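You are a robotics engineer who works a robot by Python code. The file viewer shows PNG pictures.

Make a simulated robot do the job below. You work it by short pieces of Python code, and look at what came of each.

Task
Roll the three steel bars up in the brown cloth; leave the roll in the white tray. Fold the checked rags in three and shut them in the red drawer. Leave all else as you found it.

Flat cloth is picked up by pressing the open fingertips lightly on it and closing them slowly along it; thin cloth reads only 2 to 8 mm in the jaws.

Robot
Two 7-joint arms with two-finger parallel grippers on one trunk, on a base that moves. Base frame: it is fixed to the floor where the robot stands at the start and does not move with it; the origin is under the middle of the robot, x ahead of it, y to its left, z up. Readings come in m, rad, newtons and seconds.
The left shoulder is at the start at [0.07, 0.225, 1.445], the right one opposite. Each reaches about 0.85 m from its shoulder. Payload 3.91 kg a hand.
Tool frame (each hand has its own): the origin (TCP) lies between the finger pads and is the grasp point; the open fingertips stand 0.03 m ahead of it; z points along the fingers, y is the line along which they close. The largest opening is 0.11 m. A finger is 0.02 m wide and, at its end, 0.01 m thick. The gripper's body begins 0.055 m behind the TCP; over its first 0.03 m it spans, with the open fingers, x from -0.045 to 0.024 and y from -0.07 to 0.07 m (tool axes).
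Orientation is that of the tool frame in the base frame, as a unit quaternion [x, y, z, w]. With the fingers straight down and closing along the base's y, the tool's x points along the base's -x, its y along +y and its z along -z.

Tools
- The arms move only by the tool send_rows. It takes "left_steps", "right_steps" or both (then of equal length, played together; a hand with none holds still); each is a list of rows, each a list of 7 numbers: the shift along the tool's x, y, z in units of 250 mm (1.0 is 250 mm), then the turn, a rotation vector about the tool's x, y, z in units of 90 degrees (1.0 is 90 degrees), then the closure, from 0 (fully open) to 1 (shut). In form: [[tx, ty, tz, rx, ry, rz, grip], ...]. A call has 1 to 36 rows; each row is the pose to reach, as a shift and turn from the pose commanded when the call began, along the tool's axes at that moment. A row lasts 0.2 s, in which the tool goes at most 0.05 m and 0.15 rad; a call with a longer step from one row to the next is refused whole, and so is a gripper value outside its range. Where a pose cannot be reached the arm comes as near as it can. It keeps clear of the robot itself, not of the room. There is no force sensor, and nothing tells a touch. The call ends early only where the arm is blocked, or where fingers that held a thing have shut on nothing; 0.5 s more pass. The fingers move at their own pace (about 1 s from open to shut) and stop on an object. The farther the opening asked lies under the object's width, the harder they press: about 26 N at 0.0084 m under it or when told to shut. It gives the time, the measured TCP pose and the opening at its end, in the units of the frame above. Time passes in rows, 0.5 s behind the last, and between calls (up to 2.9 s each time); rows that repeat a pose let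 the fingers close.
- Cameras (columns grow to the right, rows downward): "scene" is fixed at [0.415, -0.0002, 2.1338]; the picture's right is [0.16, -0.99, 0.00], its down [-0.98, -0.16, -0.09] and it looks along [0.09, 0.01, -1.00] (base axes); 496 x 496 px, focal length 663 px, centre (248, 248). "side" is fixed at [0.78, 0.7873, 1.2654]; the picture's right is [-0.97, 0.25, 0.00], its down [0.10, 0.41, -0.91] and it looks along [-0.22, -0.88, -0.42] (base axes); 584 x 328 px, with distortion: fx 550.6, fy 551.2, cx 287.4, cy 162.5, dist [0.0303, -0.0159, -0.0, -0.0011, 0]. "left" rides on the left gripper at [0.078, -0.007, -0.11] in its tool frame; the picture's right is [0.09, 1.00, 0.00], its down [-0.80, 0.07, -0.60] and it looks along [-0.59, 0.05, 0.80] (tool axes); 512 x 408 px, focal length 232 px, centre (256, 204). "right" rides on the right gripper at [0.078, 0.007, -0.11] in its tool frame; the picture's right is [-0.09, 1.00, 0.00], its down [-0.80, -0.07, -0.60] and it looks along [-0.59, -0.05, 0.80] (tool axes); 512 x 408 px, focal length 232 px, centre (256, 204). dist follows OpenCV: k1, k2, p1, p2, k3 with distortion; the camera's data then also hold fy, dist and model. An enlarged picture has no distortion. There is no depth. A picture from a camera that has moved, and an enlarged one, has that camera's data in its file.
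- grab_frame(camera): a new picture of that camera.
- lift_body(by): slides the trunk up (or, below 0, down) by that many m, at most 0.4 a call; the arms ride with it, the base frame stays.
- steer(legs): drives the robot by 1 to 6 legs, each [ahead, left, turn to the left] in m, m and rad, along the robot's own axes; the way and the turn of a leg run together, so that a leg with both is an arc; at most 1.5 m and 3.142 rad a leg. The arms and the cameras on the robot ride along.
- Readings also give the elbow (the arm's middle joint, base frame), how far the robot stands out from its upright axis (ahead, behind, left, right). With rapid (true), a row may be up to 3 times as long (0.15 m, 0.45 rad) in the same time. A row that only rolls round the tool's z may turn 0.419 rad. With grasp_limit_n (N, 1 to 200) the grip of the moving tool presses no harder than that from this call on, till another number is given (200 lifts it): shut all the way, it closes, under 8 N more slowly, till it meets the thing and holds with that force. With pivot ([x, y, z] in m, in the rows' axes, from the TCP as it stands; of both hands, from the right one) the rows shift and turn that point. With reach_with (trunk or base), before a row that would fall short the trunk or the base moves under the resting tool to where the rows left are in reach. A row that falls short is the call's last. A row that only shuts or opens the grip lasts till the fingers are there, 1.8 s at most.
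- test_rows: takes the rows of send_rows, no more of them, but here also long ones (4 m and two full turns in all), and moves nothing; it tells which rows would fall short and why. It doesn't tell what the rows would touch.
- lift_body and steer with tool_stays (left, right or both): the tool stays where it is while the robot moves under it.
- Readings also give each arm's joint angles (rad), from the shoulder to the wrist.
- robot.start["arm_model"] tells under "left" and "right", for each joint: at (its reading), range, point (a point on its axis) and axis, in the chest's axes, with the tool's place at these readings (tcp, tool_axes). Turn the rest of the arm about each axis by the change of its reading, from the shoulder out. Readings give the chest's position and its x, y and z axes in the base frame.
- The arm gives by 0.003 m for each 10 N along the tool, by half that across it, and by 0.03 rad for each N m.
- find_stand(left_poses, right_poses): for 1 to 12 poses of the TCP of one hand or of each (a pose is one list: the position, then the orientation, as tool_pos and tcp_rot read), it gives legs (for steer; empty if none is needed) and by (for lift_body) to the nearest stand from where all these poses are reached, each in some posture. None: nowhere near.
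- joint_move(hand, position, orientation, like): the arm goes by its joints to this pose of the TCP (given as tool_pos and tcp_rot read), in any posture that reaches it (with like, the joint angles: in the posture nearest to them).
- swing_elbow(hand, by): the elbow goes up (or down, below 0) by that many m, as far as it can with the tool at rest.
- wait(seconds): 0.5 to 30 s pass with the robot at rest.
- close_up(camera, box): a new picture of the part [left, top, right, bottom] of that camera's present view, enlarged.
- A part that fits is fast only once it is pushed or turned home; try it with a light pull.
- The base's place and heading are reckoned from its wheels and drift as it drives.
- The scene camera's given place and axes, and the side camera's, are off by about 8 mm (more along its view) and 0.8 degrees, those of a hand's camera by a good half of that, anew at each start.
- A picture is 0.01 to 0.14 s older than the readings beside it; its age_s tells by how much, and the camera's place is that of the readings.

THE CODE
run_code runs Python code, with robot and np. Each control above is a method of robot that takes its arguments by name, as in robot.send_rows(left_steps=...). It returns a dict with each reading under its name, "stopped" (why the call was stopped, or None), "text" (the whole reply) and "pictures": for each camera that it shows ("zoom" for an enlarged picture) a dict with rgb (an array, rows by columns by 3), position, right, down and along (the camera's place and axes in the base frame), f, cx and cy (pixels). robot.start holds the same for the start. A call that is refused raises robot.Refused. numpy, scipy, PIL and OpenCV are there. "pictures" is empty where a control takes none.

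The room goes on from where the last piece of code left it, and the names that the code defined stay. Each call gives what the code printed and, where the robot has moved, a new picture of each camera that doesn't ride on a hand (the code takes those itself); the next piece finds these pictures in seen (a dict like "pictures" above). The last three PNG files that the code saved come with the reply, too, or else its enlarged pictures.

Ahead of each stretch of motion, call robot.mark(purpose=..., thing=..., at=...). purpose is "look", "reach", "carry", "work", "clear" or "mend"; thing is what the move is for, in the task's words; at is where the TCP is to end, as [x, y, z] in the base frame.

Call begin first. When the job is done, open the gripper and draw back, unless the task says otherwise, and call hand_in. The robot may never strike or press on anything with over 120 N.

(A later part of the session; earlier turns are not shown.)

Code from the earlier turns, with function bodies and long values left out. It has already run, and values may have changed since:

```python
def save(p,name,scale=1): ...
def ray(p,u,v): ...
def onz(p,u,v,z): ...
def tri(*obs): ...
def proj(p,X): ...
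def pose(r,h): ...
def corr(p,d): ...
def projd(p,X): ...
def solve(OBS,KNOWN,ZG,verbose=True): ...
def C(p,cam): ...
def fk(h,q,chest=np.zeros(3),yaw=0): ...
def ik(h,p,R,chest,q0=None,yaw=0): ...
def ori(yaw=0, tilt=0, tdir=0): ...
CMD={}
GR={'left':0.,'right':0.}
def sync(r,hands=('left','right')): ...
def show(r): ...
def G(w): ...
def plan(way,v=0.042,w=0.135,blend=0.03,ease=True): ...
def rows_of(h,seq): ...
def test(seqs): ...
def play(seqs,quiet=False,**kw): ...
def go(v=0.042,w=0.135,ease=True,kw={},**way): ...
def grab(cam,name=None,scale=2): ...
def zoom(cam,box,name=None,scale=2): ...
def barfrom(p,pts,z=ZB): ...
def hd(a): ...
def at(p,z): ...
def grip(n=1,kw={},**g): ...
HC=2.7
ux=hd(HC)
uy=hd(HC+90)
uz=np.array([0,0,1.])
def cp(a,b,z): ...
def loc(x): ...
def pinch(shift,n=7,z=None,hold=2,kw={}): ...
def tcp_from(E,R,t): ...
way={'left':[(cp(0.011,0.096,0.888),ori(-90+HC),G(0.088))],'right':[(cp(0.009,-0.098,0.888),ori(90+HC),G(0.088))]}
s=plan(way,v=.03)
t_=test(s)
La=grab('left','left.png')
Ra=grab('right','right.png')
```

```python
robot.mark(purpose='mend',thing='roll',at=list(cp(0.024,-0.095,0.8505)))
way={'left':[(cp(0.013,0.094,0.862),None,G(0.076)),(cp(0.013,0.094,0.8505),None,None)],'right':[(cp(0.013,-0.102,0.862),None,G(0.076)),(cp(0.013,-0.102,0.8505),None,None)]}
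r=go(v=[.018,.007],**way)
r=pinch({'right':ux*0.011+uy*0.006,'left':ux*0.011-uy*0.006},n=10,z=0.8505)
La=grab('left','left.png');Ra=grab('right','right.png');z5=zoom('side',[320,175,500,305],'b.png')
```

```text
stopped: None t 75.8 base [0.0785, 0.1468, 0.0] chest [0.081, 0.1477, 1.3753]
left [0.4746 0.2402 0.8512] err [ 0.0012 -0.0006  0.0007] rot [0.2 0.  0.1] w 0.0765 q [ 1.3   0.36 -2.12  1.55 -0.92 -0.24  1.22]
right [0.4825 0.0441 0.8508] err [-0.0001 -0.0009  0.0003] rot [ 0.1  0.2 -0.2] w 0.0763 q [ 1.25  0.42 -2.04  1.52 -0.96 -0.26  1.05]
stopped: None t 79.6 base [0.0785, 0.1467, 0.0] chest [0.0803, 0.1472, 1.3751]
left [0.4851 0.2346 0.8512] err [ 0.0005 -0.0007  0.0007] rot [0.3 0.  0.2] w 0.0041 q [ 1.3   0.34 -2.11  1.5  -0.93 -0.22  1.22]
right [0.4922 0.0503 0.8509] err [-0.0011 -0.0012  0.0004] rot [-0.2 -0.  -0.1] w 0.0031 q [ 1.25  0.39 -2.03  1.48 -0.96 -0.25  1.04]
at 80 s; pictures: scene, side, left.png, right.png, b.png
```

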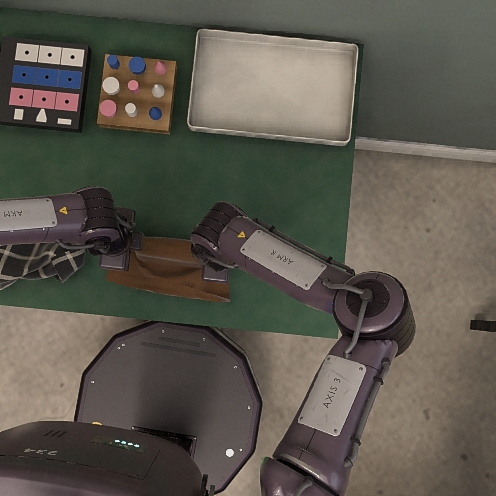

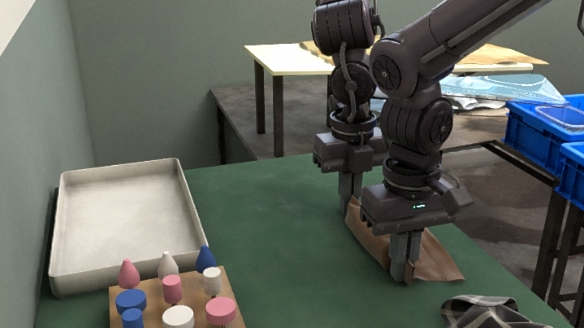

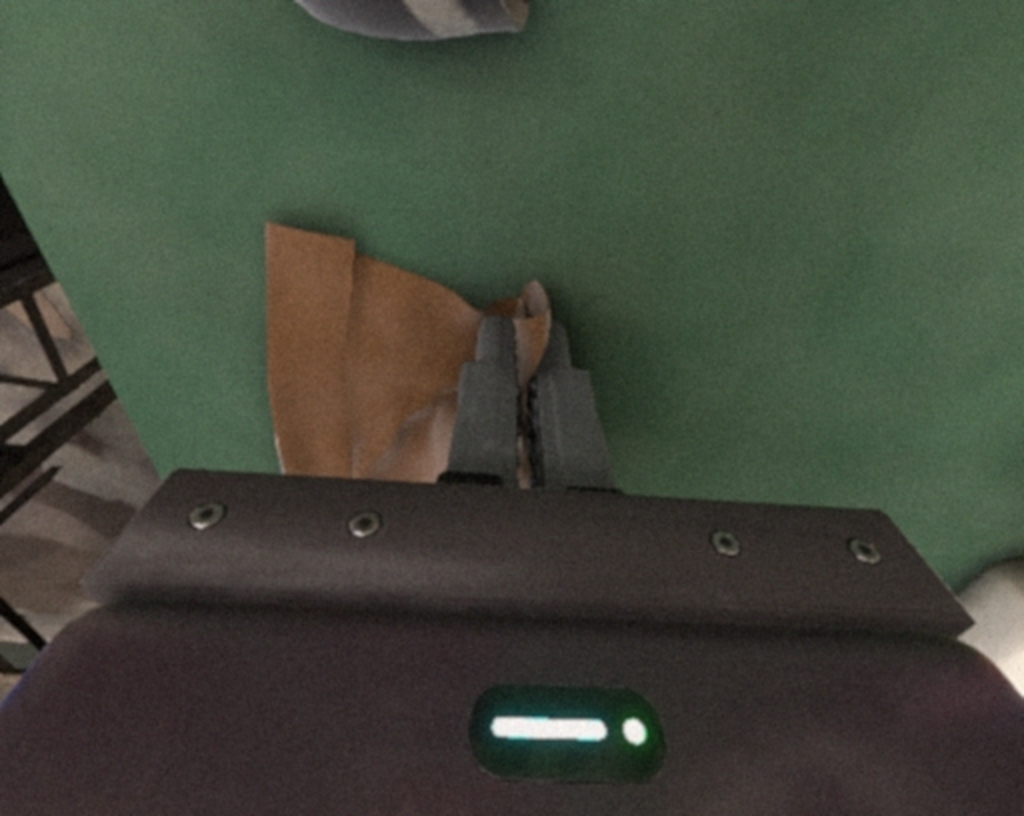

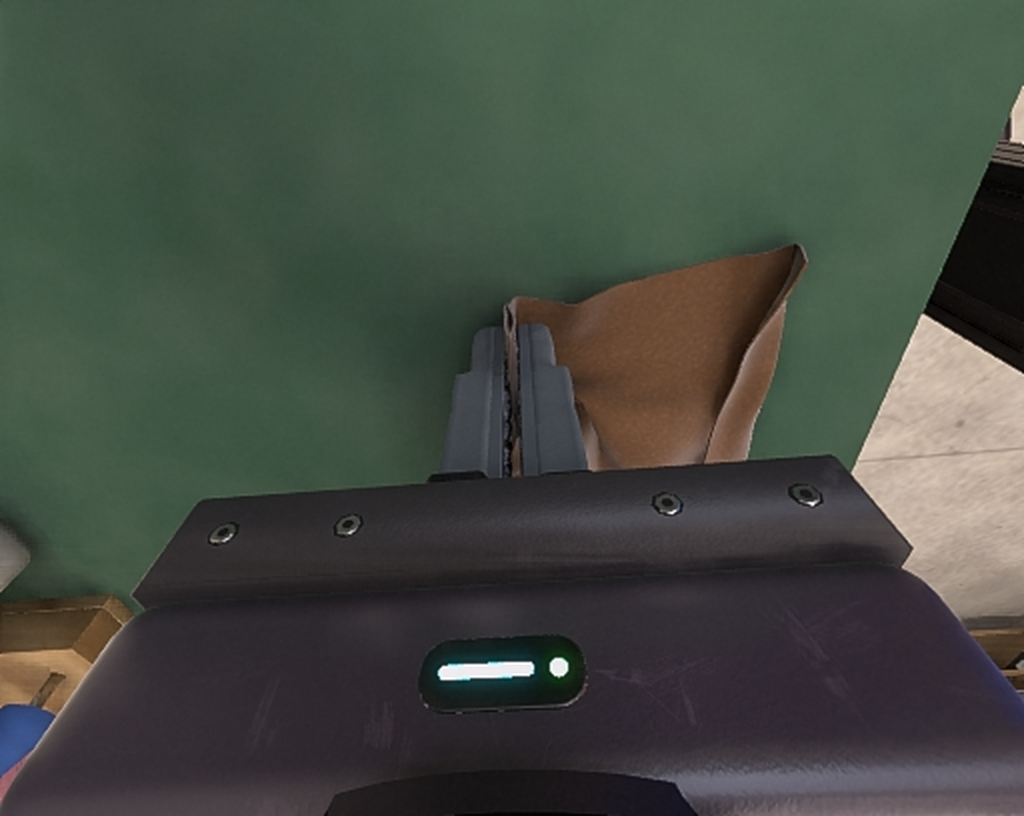

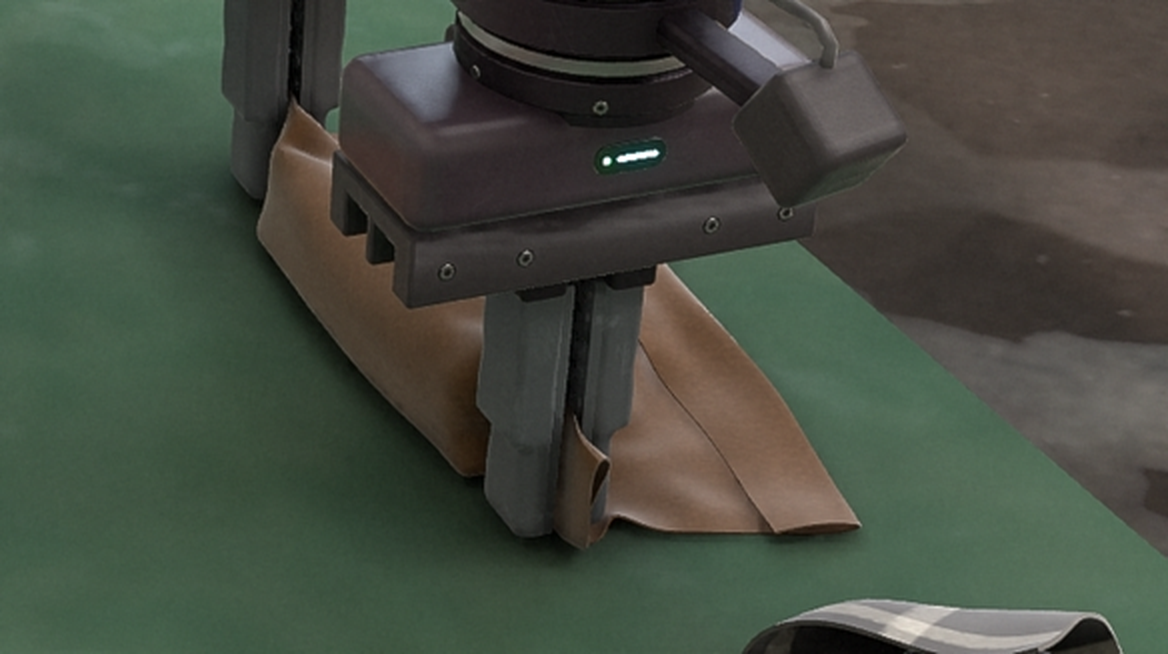

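```python
robot.mark(purpose='work',thing='roll',at=list(cp(0.034,-0.088,0.895)))
way={'left':[(cp(0.024,0.083,0.868),None,None),(cp(0.034,0.081,0.895),None,None)],'right':[(cp(0.024,-0.091,0.868),None,None),(cp(0.034,-0.089,0.895),None,None)]}
r=go(v=[.006,.009],**way)
La=grab('left','left.png');Ra=grab('right','right.png');z5=zoom('side',[300,165,500,305],'b.png')
```

```text
stopped: None t 81.9 base [0.0785, 0.1468, 0.0] chest [0.0823, 0.1477, 1.3751]
left [0.4962 0.2283 0.8947] err [ 0.0013 -0.0005 -0.0003] rot [ 0.1 -0.1  0.2] w 0.0039 q [ 1.39  0.36 -2.07  1.58 -1.01 -0.18  1.27]
right [0.503  0.0576 0.8954] err [ 0.     -0.0014  0.0004] rot [-0.1 -0.1 -0.1] w 0.0031 q [ 1.33  0.41 -1.97  1.56 -1.07 -0.22  1.1 ]
at 82 s; pictures: scene, side, left.png, right.png, b.png
```

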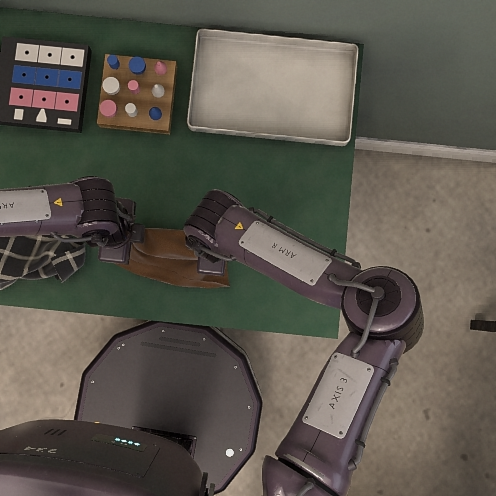

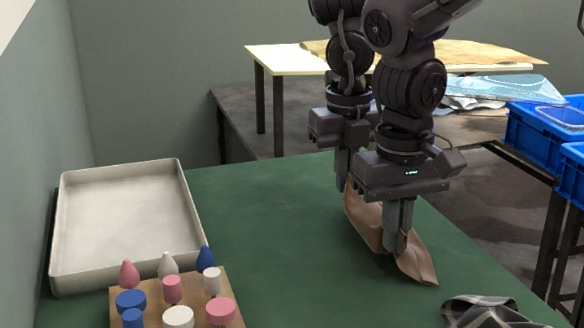

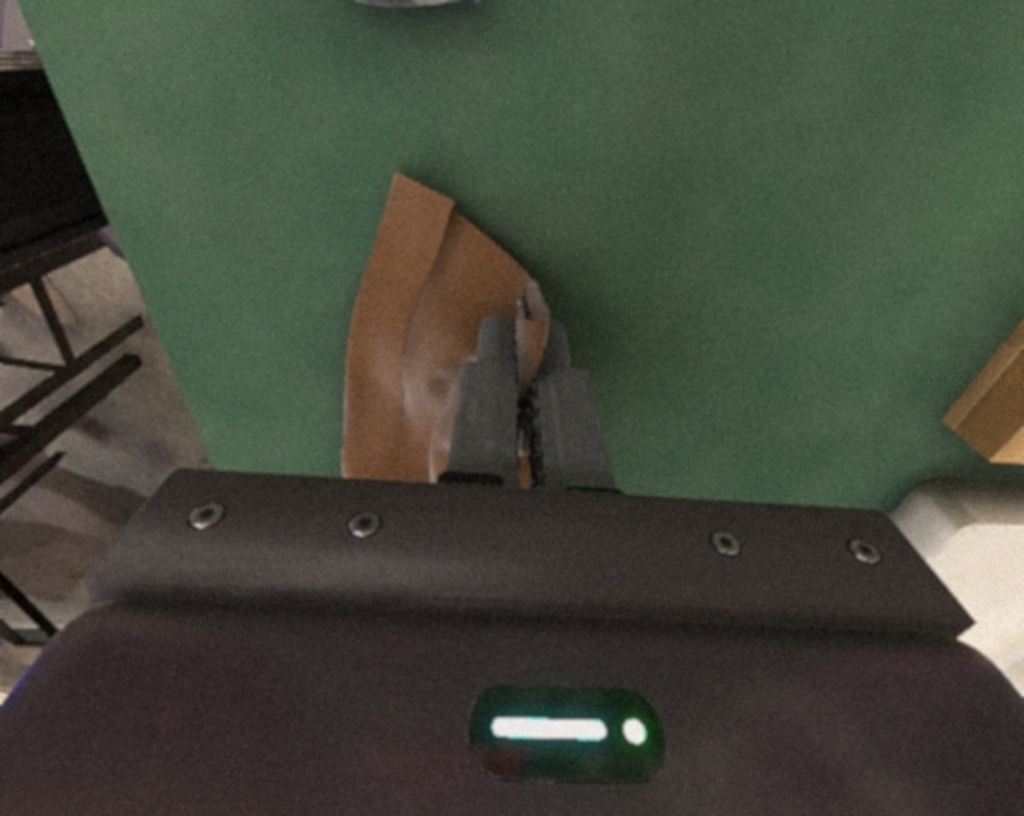

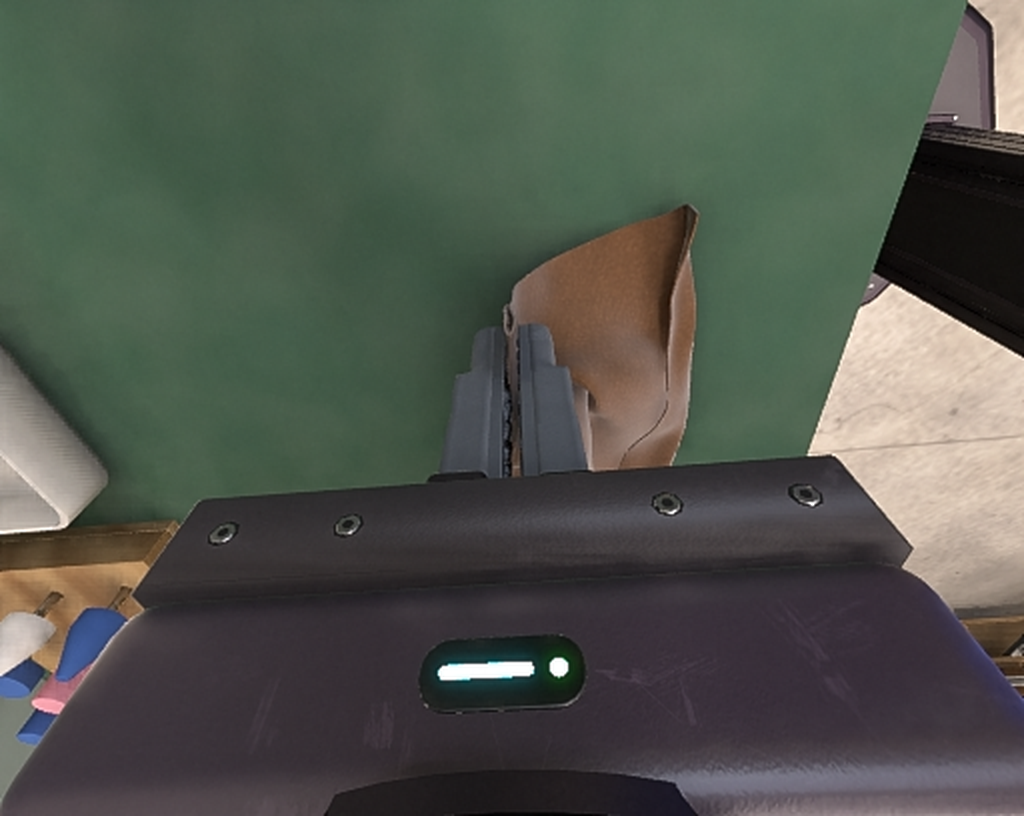

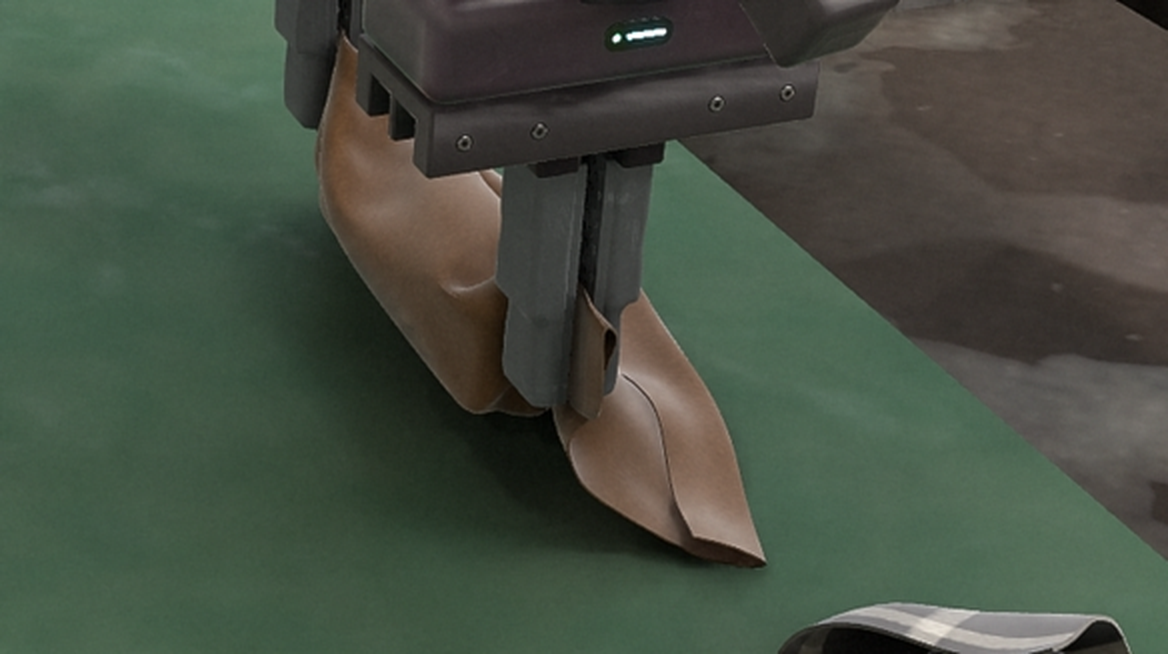

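```python
robot.mark(purpose='work',thing='roll',at=list(cp(0.12,-0.089,0.972)))
way={'left':[(cp(0.075,0.081,0.945),None,None),(cp(0.12,0.081,0.972),None,None)],'right':[(cp(0.075,-0.089,0.945),None,None),(cp(0.12,-0.089,0.972),None,None)]}
s=plan(way,v=.018); t_=test(s)
if 'every row' in t_['text']: r=play(s)
La=grab('left','left.png');Ra=grab('right','right.png');z5=zoom('side',[220,100,480,290],'b.png')
```

```text
9 rows: every row is in reach
stopped: None t 85.1 base [0.0785, 0.1468, 0.0] chest [0.0832, 0.1476, 1.3747]
left [0.581  0.2328 0.9716] err [ 0.0001 -0.0001 -0.0004] rot [ 0.1 -0.1  0.2] w 0.0039 q [ 1.54  0.33 -2.    1.43 -1.13  0.03  1.16]
right [0.5889 0.062  0.9722] err [ 0.     -0.0011  0.0002] rot [ 0.  -0.2 -0.1] w 0.0031 q [ 1.48  0.34 -1.9   1.37 -1.2  -0.02  1.  ]
at 85 s; pictures: scene, side, left.png, right.png, b.png
```

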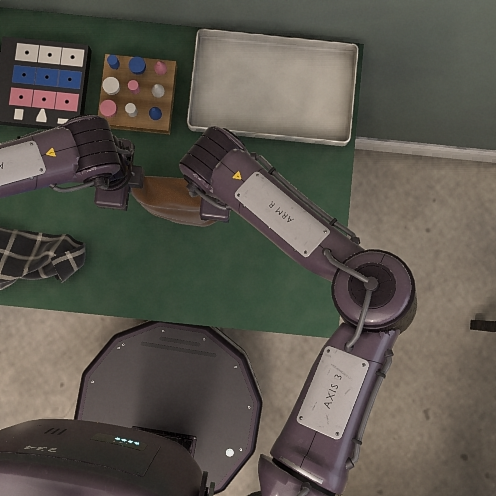

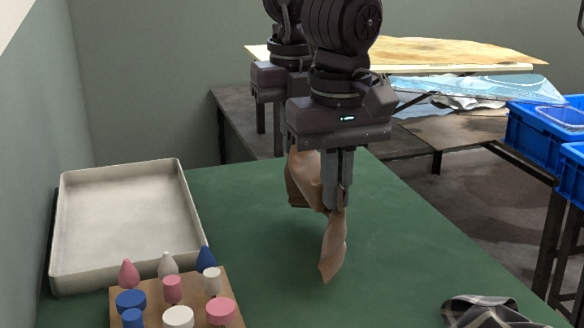

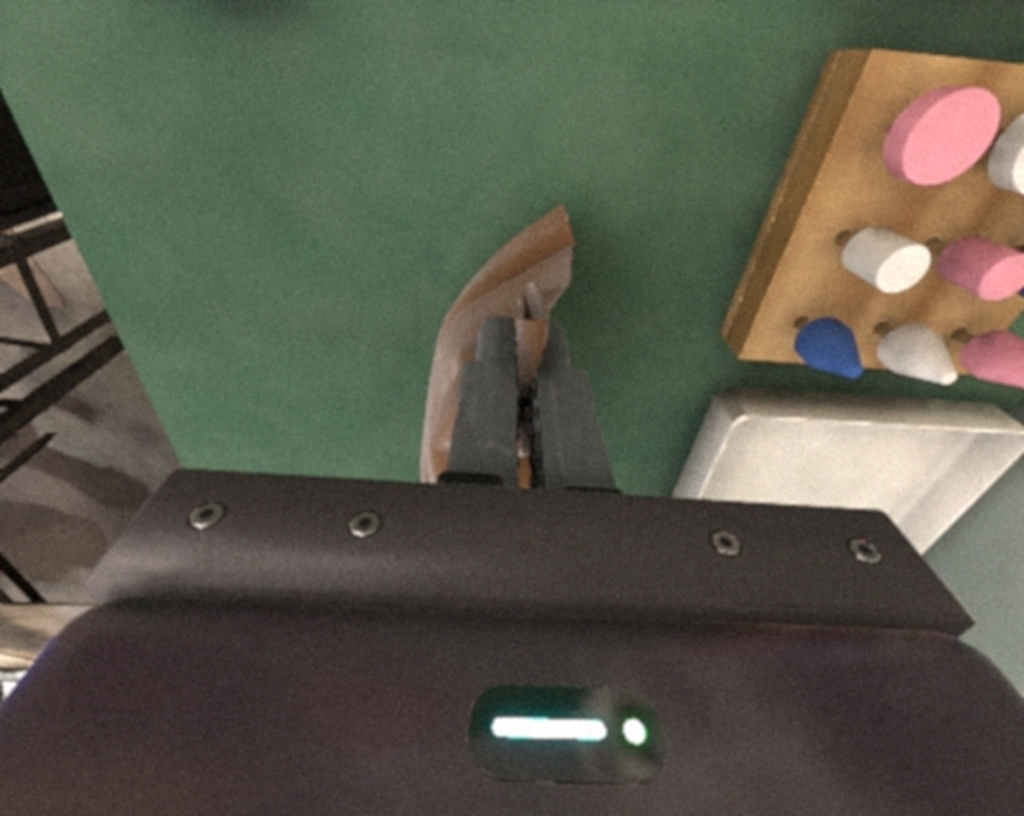

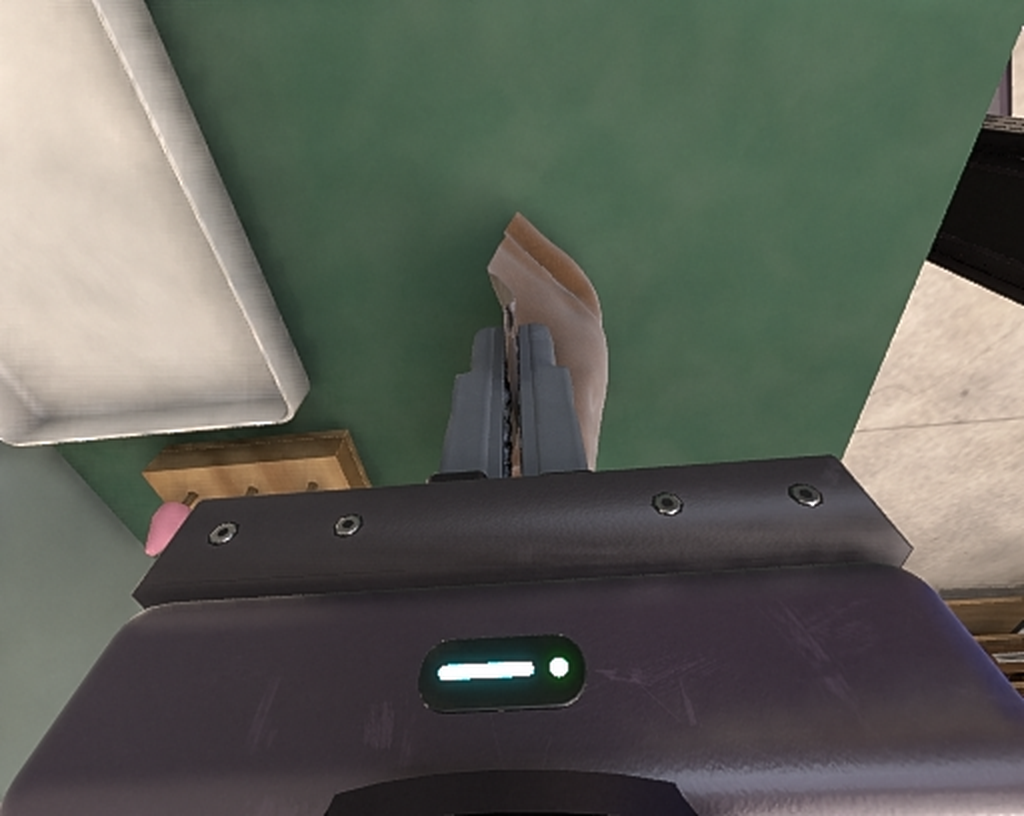

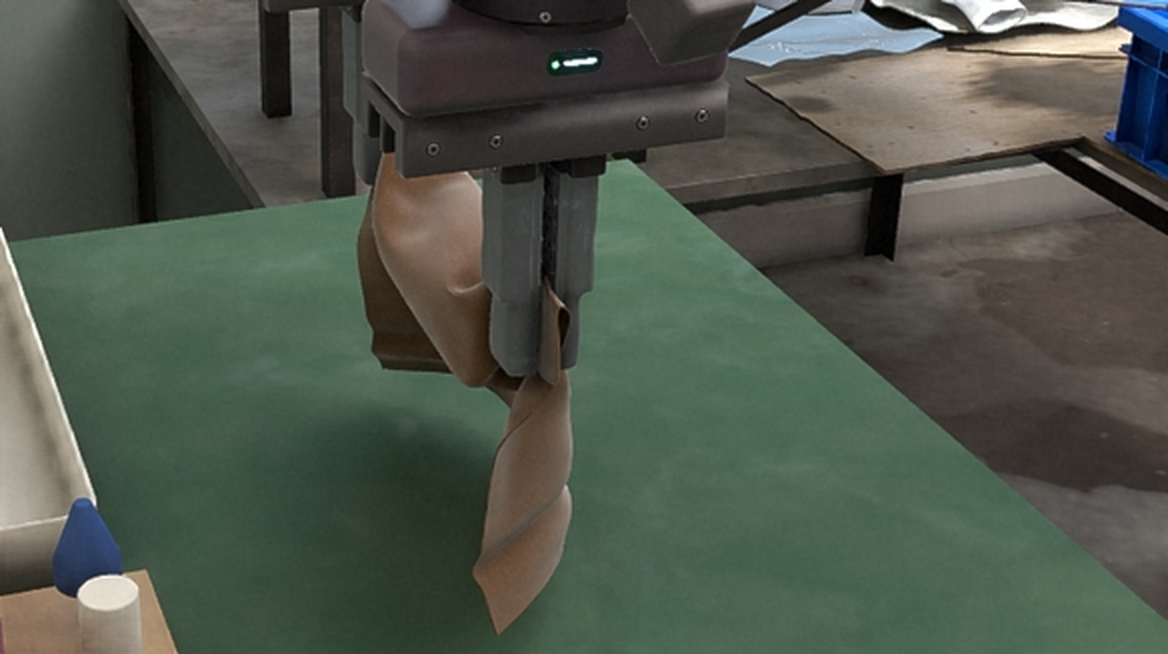

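```python
print('tail corner',loc(tri((z5,498/2,635/2),(La,562/2,206/2))[0]),loc(tri((z5,381/2,368/2),(Ra,519/2,212/2))[0]))
def lay(tm,aend=-0.05,dzend=0.012):
    way={'left':[],'right':[]}
    for a,dz,ti,sp in [(0.09,0.100,.1,0),(0.035,0.062,.4,0),(-0.005,0.036,.7,0),(aend+0.01,0.022,.95,0),(aend,dzend,1,.003)]:
        for h,b,yw in (('left',0.081+sp,-90),('right',-0.089-sp,90)):
            R=ori(yw+HC,ti*tm,HC); way[h].append((tcp_from(cp(a,b,0.821+dz),R,[0,0,0.03]),R,None))
    return plan(way,v=0.02,w=0.1)
for tm in (60,50,45,40,35,30):
    print(tm); t_=test(lay(tm))
    if 'every row' in t_['text']: break
```

```text
tail corner [0.1385 0.1025 0.8446] [ 0.1152 -0.1095  0.8364]
60
14 rows: left hand would fall short: row 10, 11, 12, 13, 14 (row 10: the arm would meet the other arm; short by 0.007 m and 0.052 rad; another posture of the arm reaches the last pose; with reach_with the robot looks for a place from which the rows are in reach)
right hand would fall short: row 10, 11, 12, 13, 14 (row 10: joint 3 at its end (1 is at the shoulder); short by 0.01 m and 0.07 rad; another posture of the arm reaches the last pose; with reach_with the robot looks for a place from which the rows are in reach)
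50
13 rows: left hand would fall short: row 12, 13 (row 12: joint 3 at its end (1 is at the shoulder); short by 0.006 m and 0.035 rad; the last pose is in reach with the trunk moved by -0.05 m; with reach_with the robot looks for a place from which the rows are in reach)
right hand would fall short: row 11, 12, 13 (row 11: joint 3 at its end (1 is at the shoulder); short by 0.005 m and 0.035 rad; the last pose is in reach with the trunk moved by -0.05 m; with reach_with the robot looks for a place from which the rows are in reach)
45
12 rows: every row is in reach
at 85 s; pictures: scene, side
```

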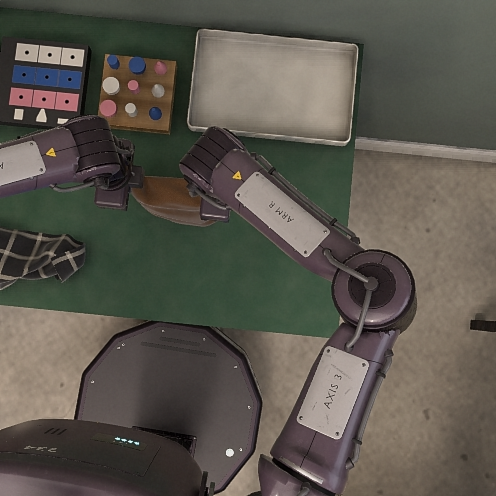

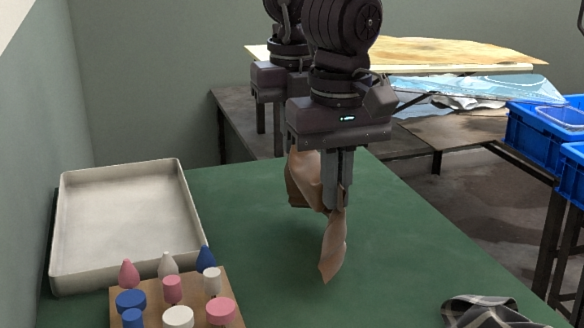

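```python
s=lay(45,dzend=0.015); t_=test(s)
if 'every row' in t_['text']:
    robot.mark(purpose='work',thing='roll',at=list(s['right'][-1][0]))
    r=play(s)
La=grab('left','left.png');Ra=grab('right','right.png');z5=zoom('side',[310,170,530,310],'b.png')
```

```text
12 rows: every row is in reach
stopped: None t 88.6 base [0.0786, 0.1468, 0.0] chest [0.0825, 0.1482, 1.3743]
left [0.434  0.228  0.8567] err [ 0.0019 -0.0009 -0.0005] rot [-0.2 -0.4  0.2] w 0.0039 q [ 1.26 -0.05 -2.43  0.88 -1.12  0.92  0.98]
right [0.4429 0.0533 0.8572] err [ 0.0025  0.0003 -0.    ] rot [ 0.4 -0.   0.2] w 0.0031 q [ 1.21 -0.12 -2.48  0.72 -1.27  0.96  0.74]
at 89 s; pictures: scene, side, left.png, right.png, b.png
```

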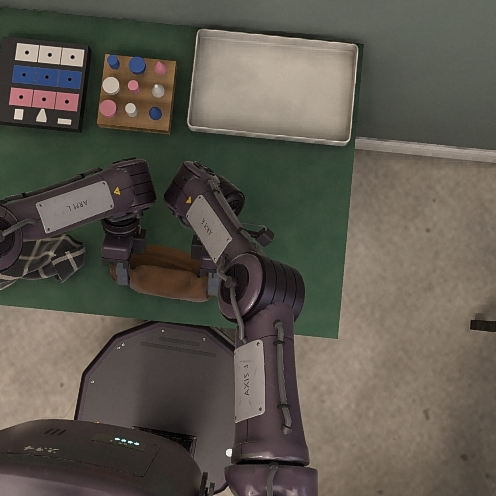

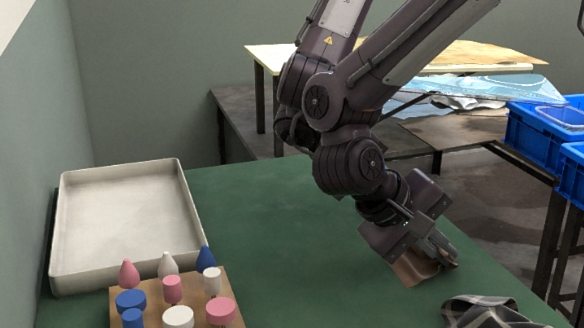

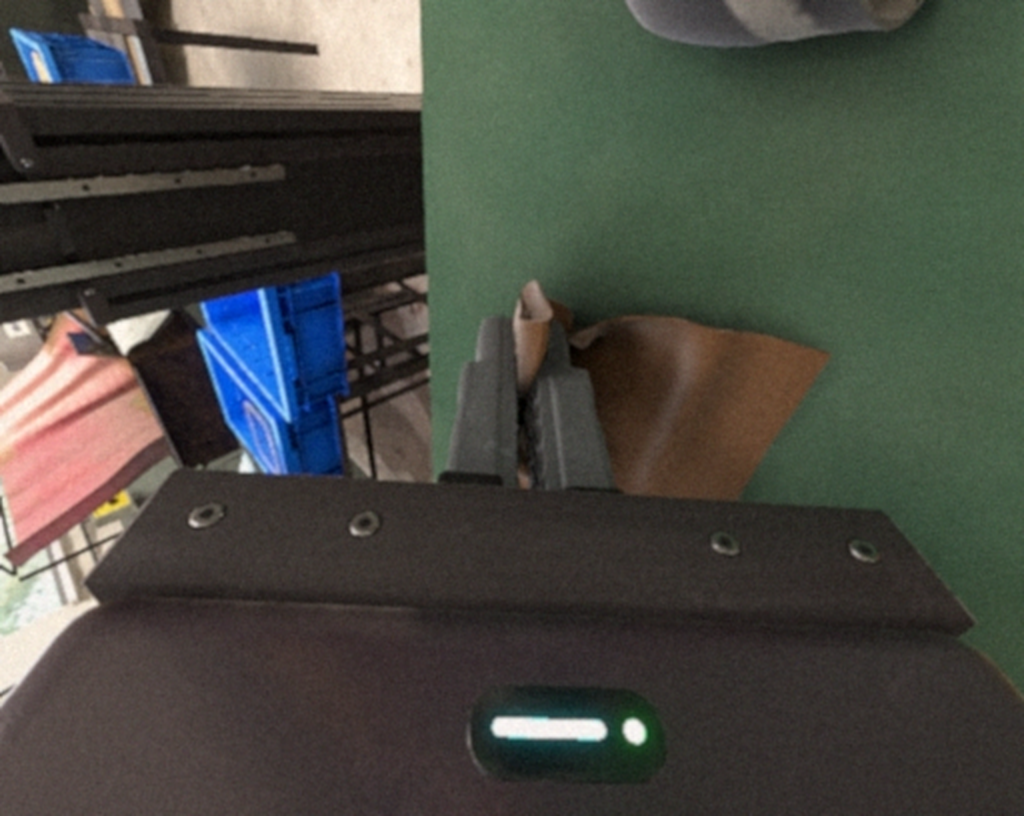

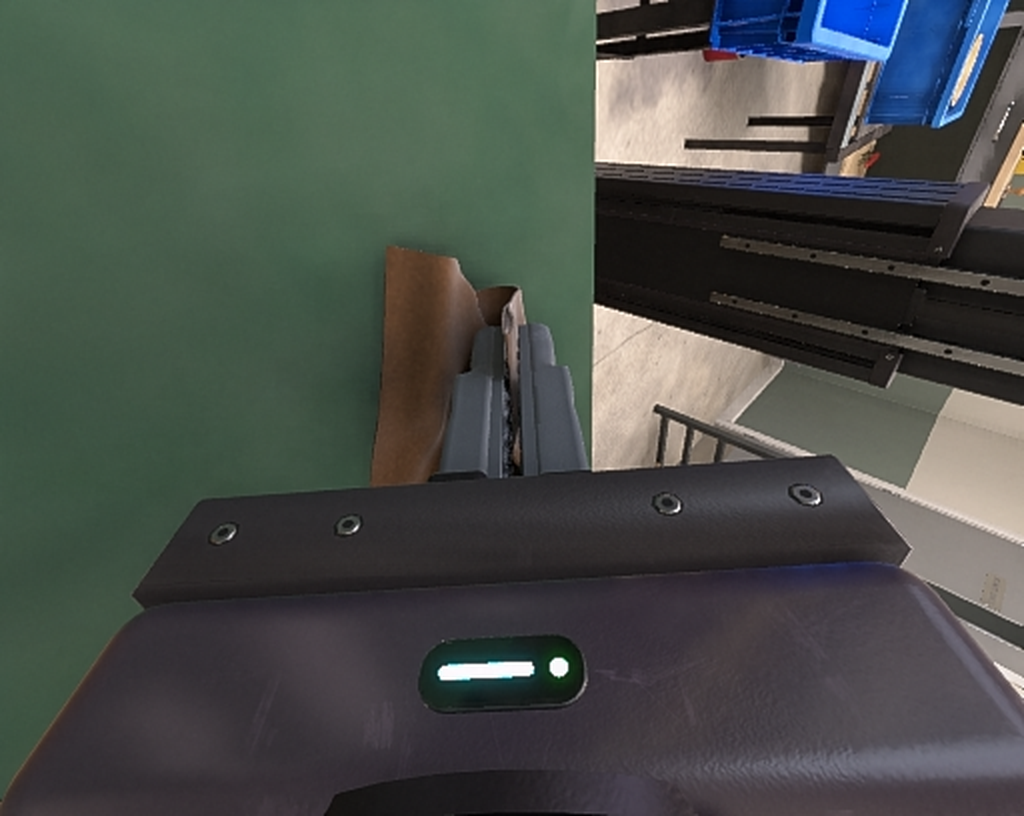

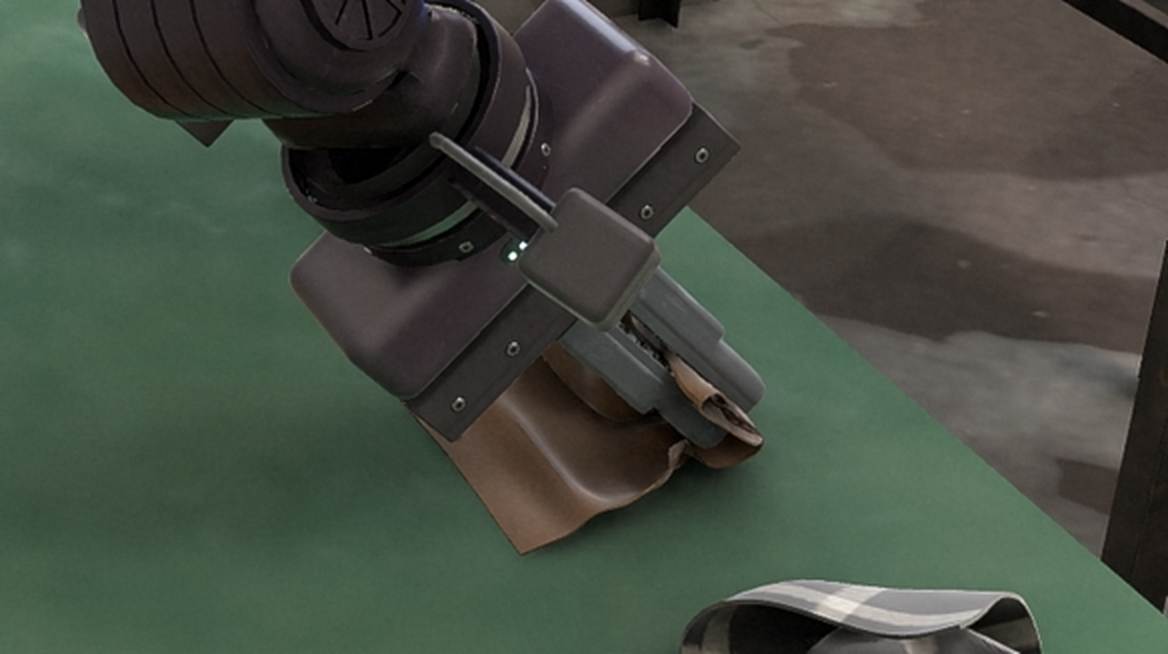

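```python
robot.mark(purpose='clear',thing='roll',at=list(cp(-0.02,-0.105,0.90)))
way={}; pre={}
nrm=(-ux+uz)/2**.5; bk=(ux+uz)/2**.5
for h,sg,yw in (('left',1,-90),('right',-1,90)):
    p0,R0_=CMD[h]
    pre[h]=[(p0+nrm*0.003,R0_,G(0.016)),(p0+nrm*0.004,R0_,G(0.017)),(p0+nrm*0.004,R0_,G(0.017))]
r=play(pre,quiet=True); print(r['left_gripper_width'],r['right_gripper_width'])
for h,sg,yw in (('left',1,-90),('right',-1,90)):
    p0,R0_=CMD[h]
    way[h]=[(p0+uy*sg*0.014+bk*0.015,None,G(0.02)),(p0+uy*sg*0.024+bk*0.04+uz*0.006,ori(yw+HC,35,HC),None),(cp(-0.02,sg*0.104-0.004,0.905),ori(yw+HC,0,HC),G(0.05))]
s=plan(way,v=[.012,.02,.03],w=0.13); t_=test(s)
if 'every row' in t_['text']: r=play(s)
La=grab('left','left.png');Ra=grab('right','right.png');z5=zoom('side',[310,170,530,310],'b.png')
```

```text
0.0168 0.017
10 rows: every row is in reach
stopped: None t 94.0 base [0.0785, 0.1468, 0.0] chest [0.0813, 0.1475, 1.374]
left [0.4404 0.2449 0.9046] err [ 0.0003 -0.0003 -0.0004] rot [ 0.  -0.2  0.2] w 0.0508 q [ 1.5   0.4  -2.22  1.83 -0.92 -0.24  1.42]
right [0.4497 0.0368 0.9046] err [-0.0002 -0.0007 -0.0004] rot [ 0.2 -0.1 -0.1] w 0.0508 q [ 1.46  0.47 -2.17  1.82 -0.95 -0.24  1.25]
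at 94 s; pictures: scene, side, left.png, right.png, b.png
```

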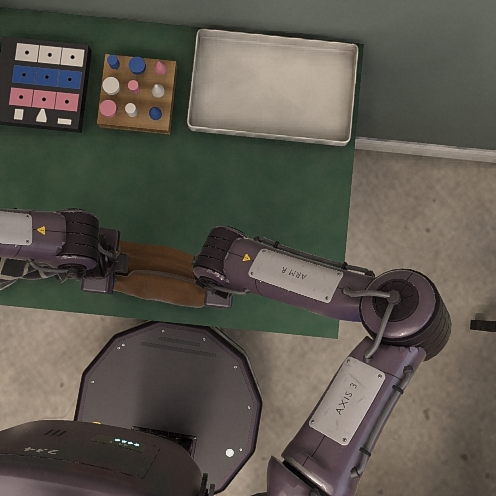

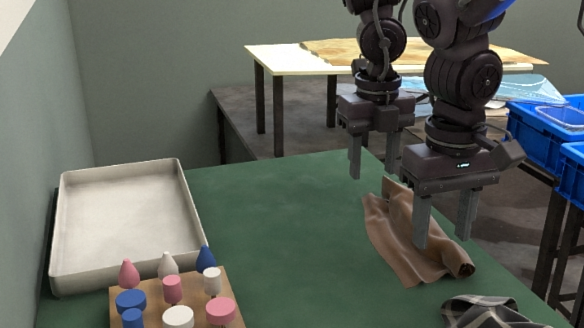

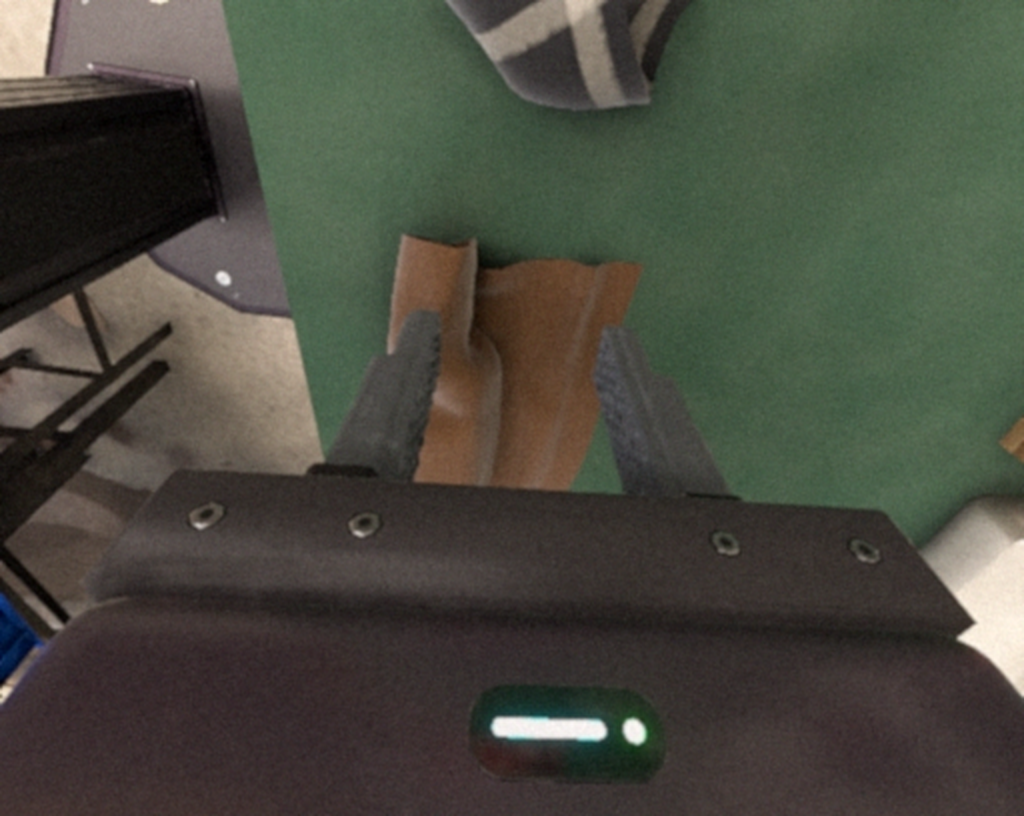

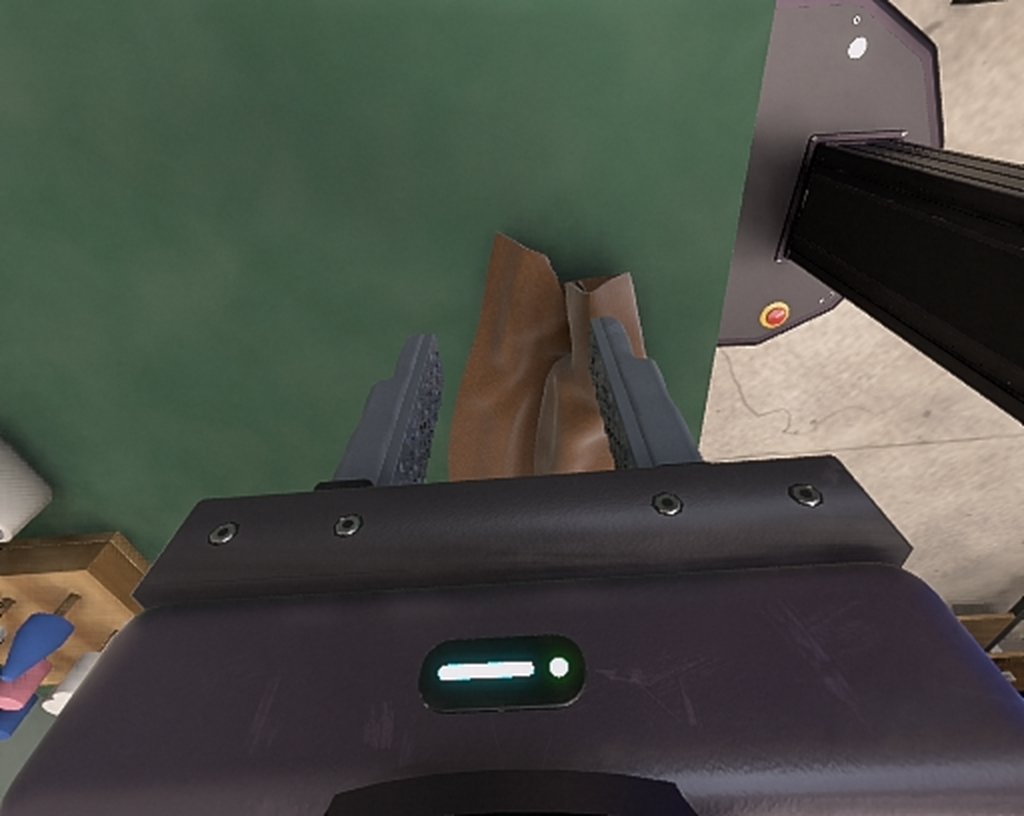

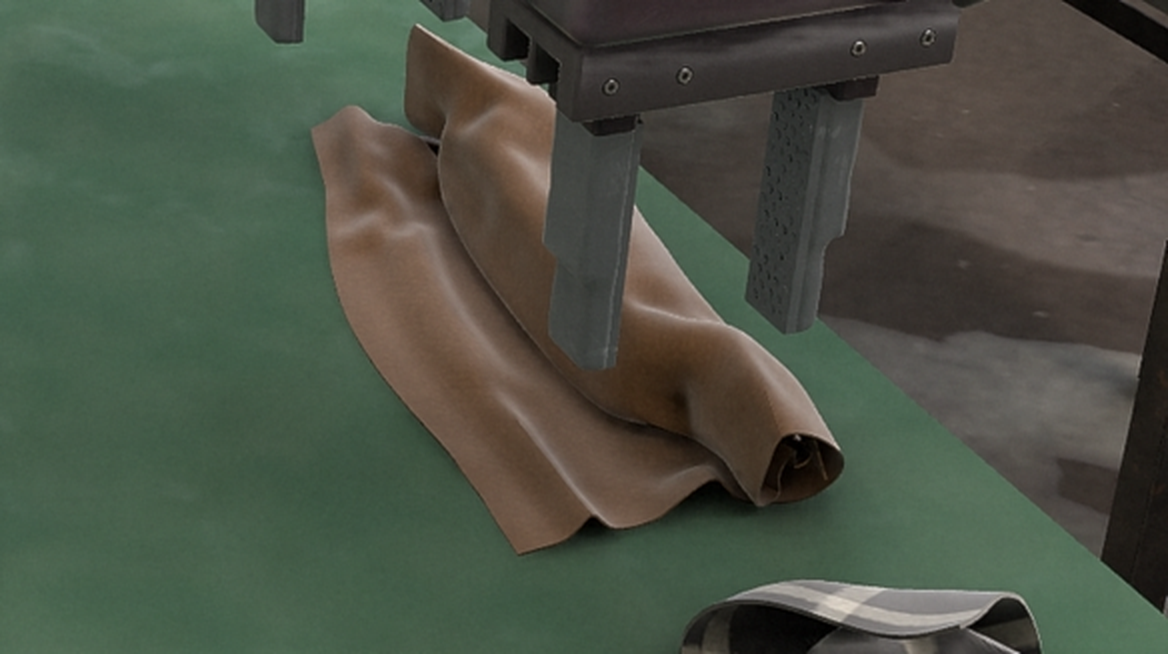

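```python
zz=zoom('scene',[100,225,230,320],'a.png');za=zoom('left',[180,105,335,250],'left.png');zb=zoom('right',[210,105,335,245],'right.png')
for nm,p,pts in [('L',La,[(641,265,.821),(570,487,.821),(600,266,.826),(402,235,.835),(476,240,.84),(388,345,.835),(500,380,.83),(490,480,.83)]),('R',Ra,[(499,234,.821),(470,350,.821),(449,450,.821),(566,283,.84),(630,272,.835),(643,350,.835),(548,375,.83),(534,470,.83)])]:
    for u,v,z in pts: print(nm,(u,v),loc(onz(p,u/2,v/2,z)))
```

```text
L (641, 265) [0.0293 0.1111 0.821 ]
L (570, 487) [ 0.0219 -0.0196  0.821 ]
L (600, 266) [0.0116 0.1109 0.826 ]
L (402, 235) [-0.0645  0.1186  0.835 ]
L (476, 240) [-0.0374  0.1209  0.84  ]
L (388, 345) [-0.0726  0.0724  0.835 ]
L (500, 380) [-0.0241  0.0559  0.83  ]
L (490, 480) [-0.0245 -0.0089  0.83  ]
R (499, 234) [-0.017  -0.1325  0.821 ]
R (470, 350) [ 0.0027 -0.0802  0.821 ]
R (449, 450) [ 0.0239 -0.0182  0.821 ]
R (566, 283) [-0.042  -0.1169  0.84  ]
R (630, 272) [-0.0678 -0.117   0.835 ]
R (643, 350) [-0.0755 -0.0808  0.835 ]
R (548, 375) [-0.0333 -0.0684  0.83  ]
R (534, 470) [-0.0225 -0.007   0.83  ]
at 94 s; pictures: a.png, left.png, right.png
```

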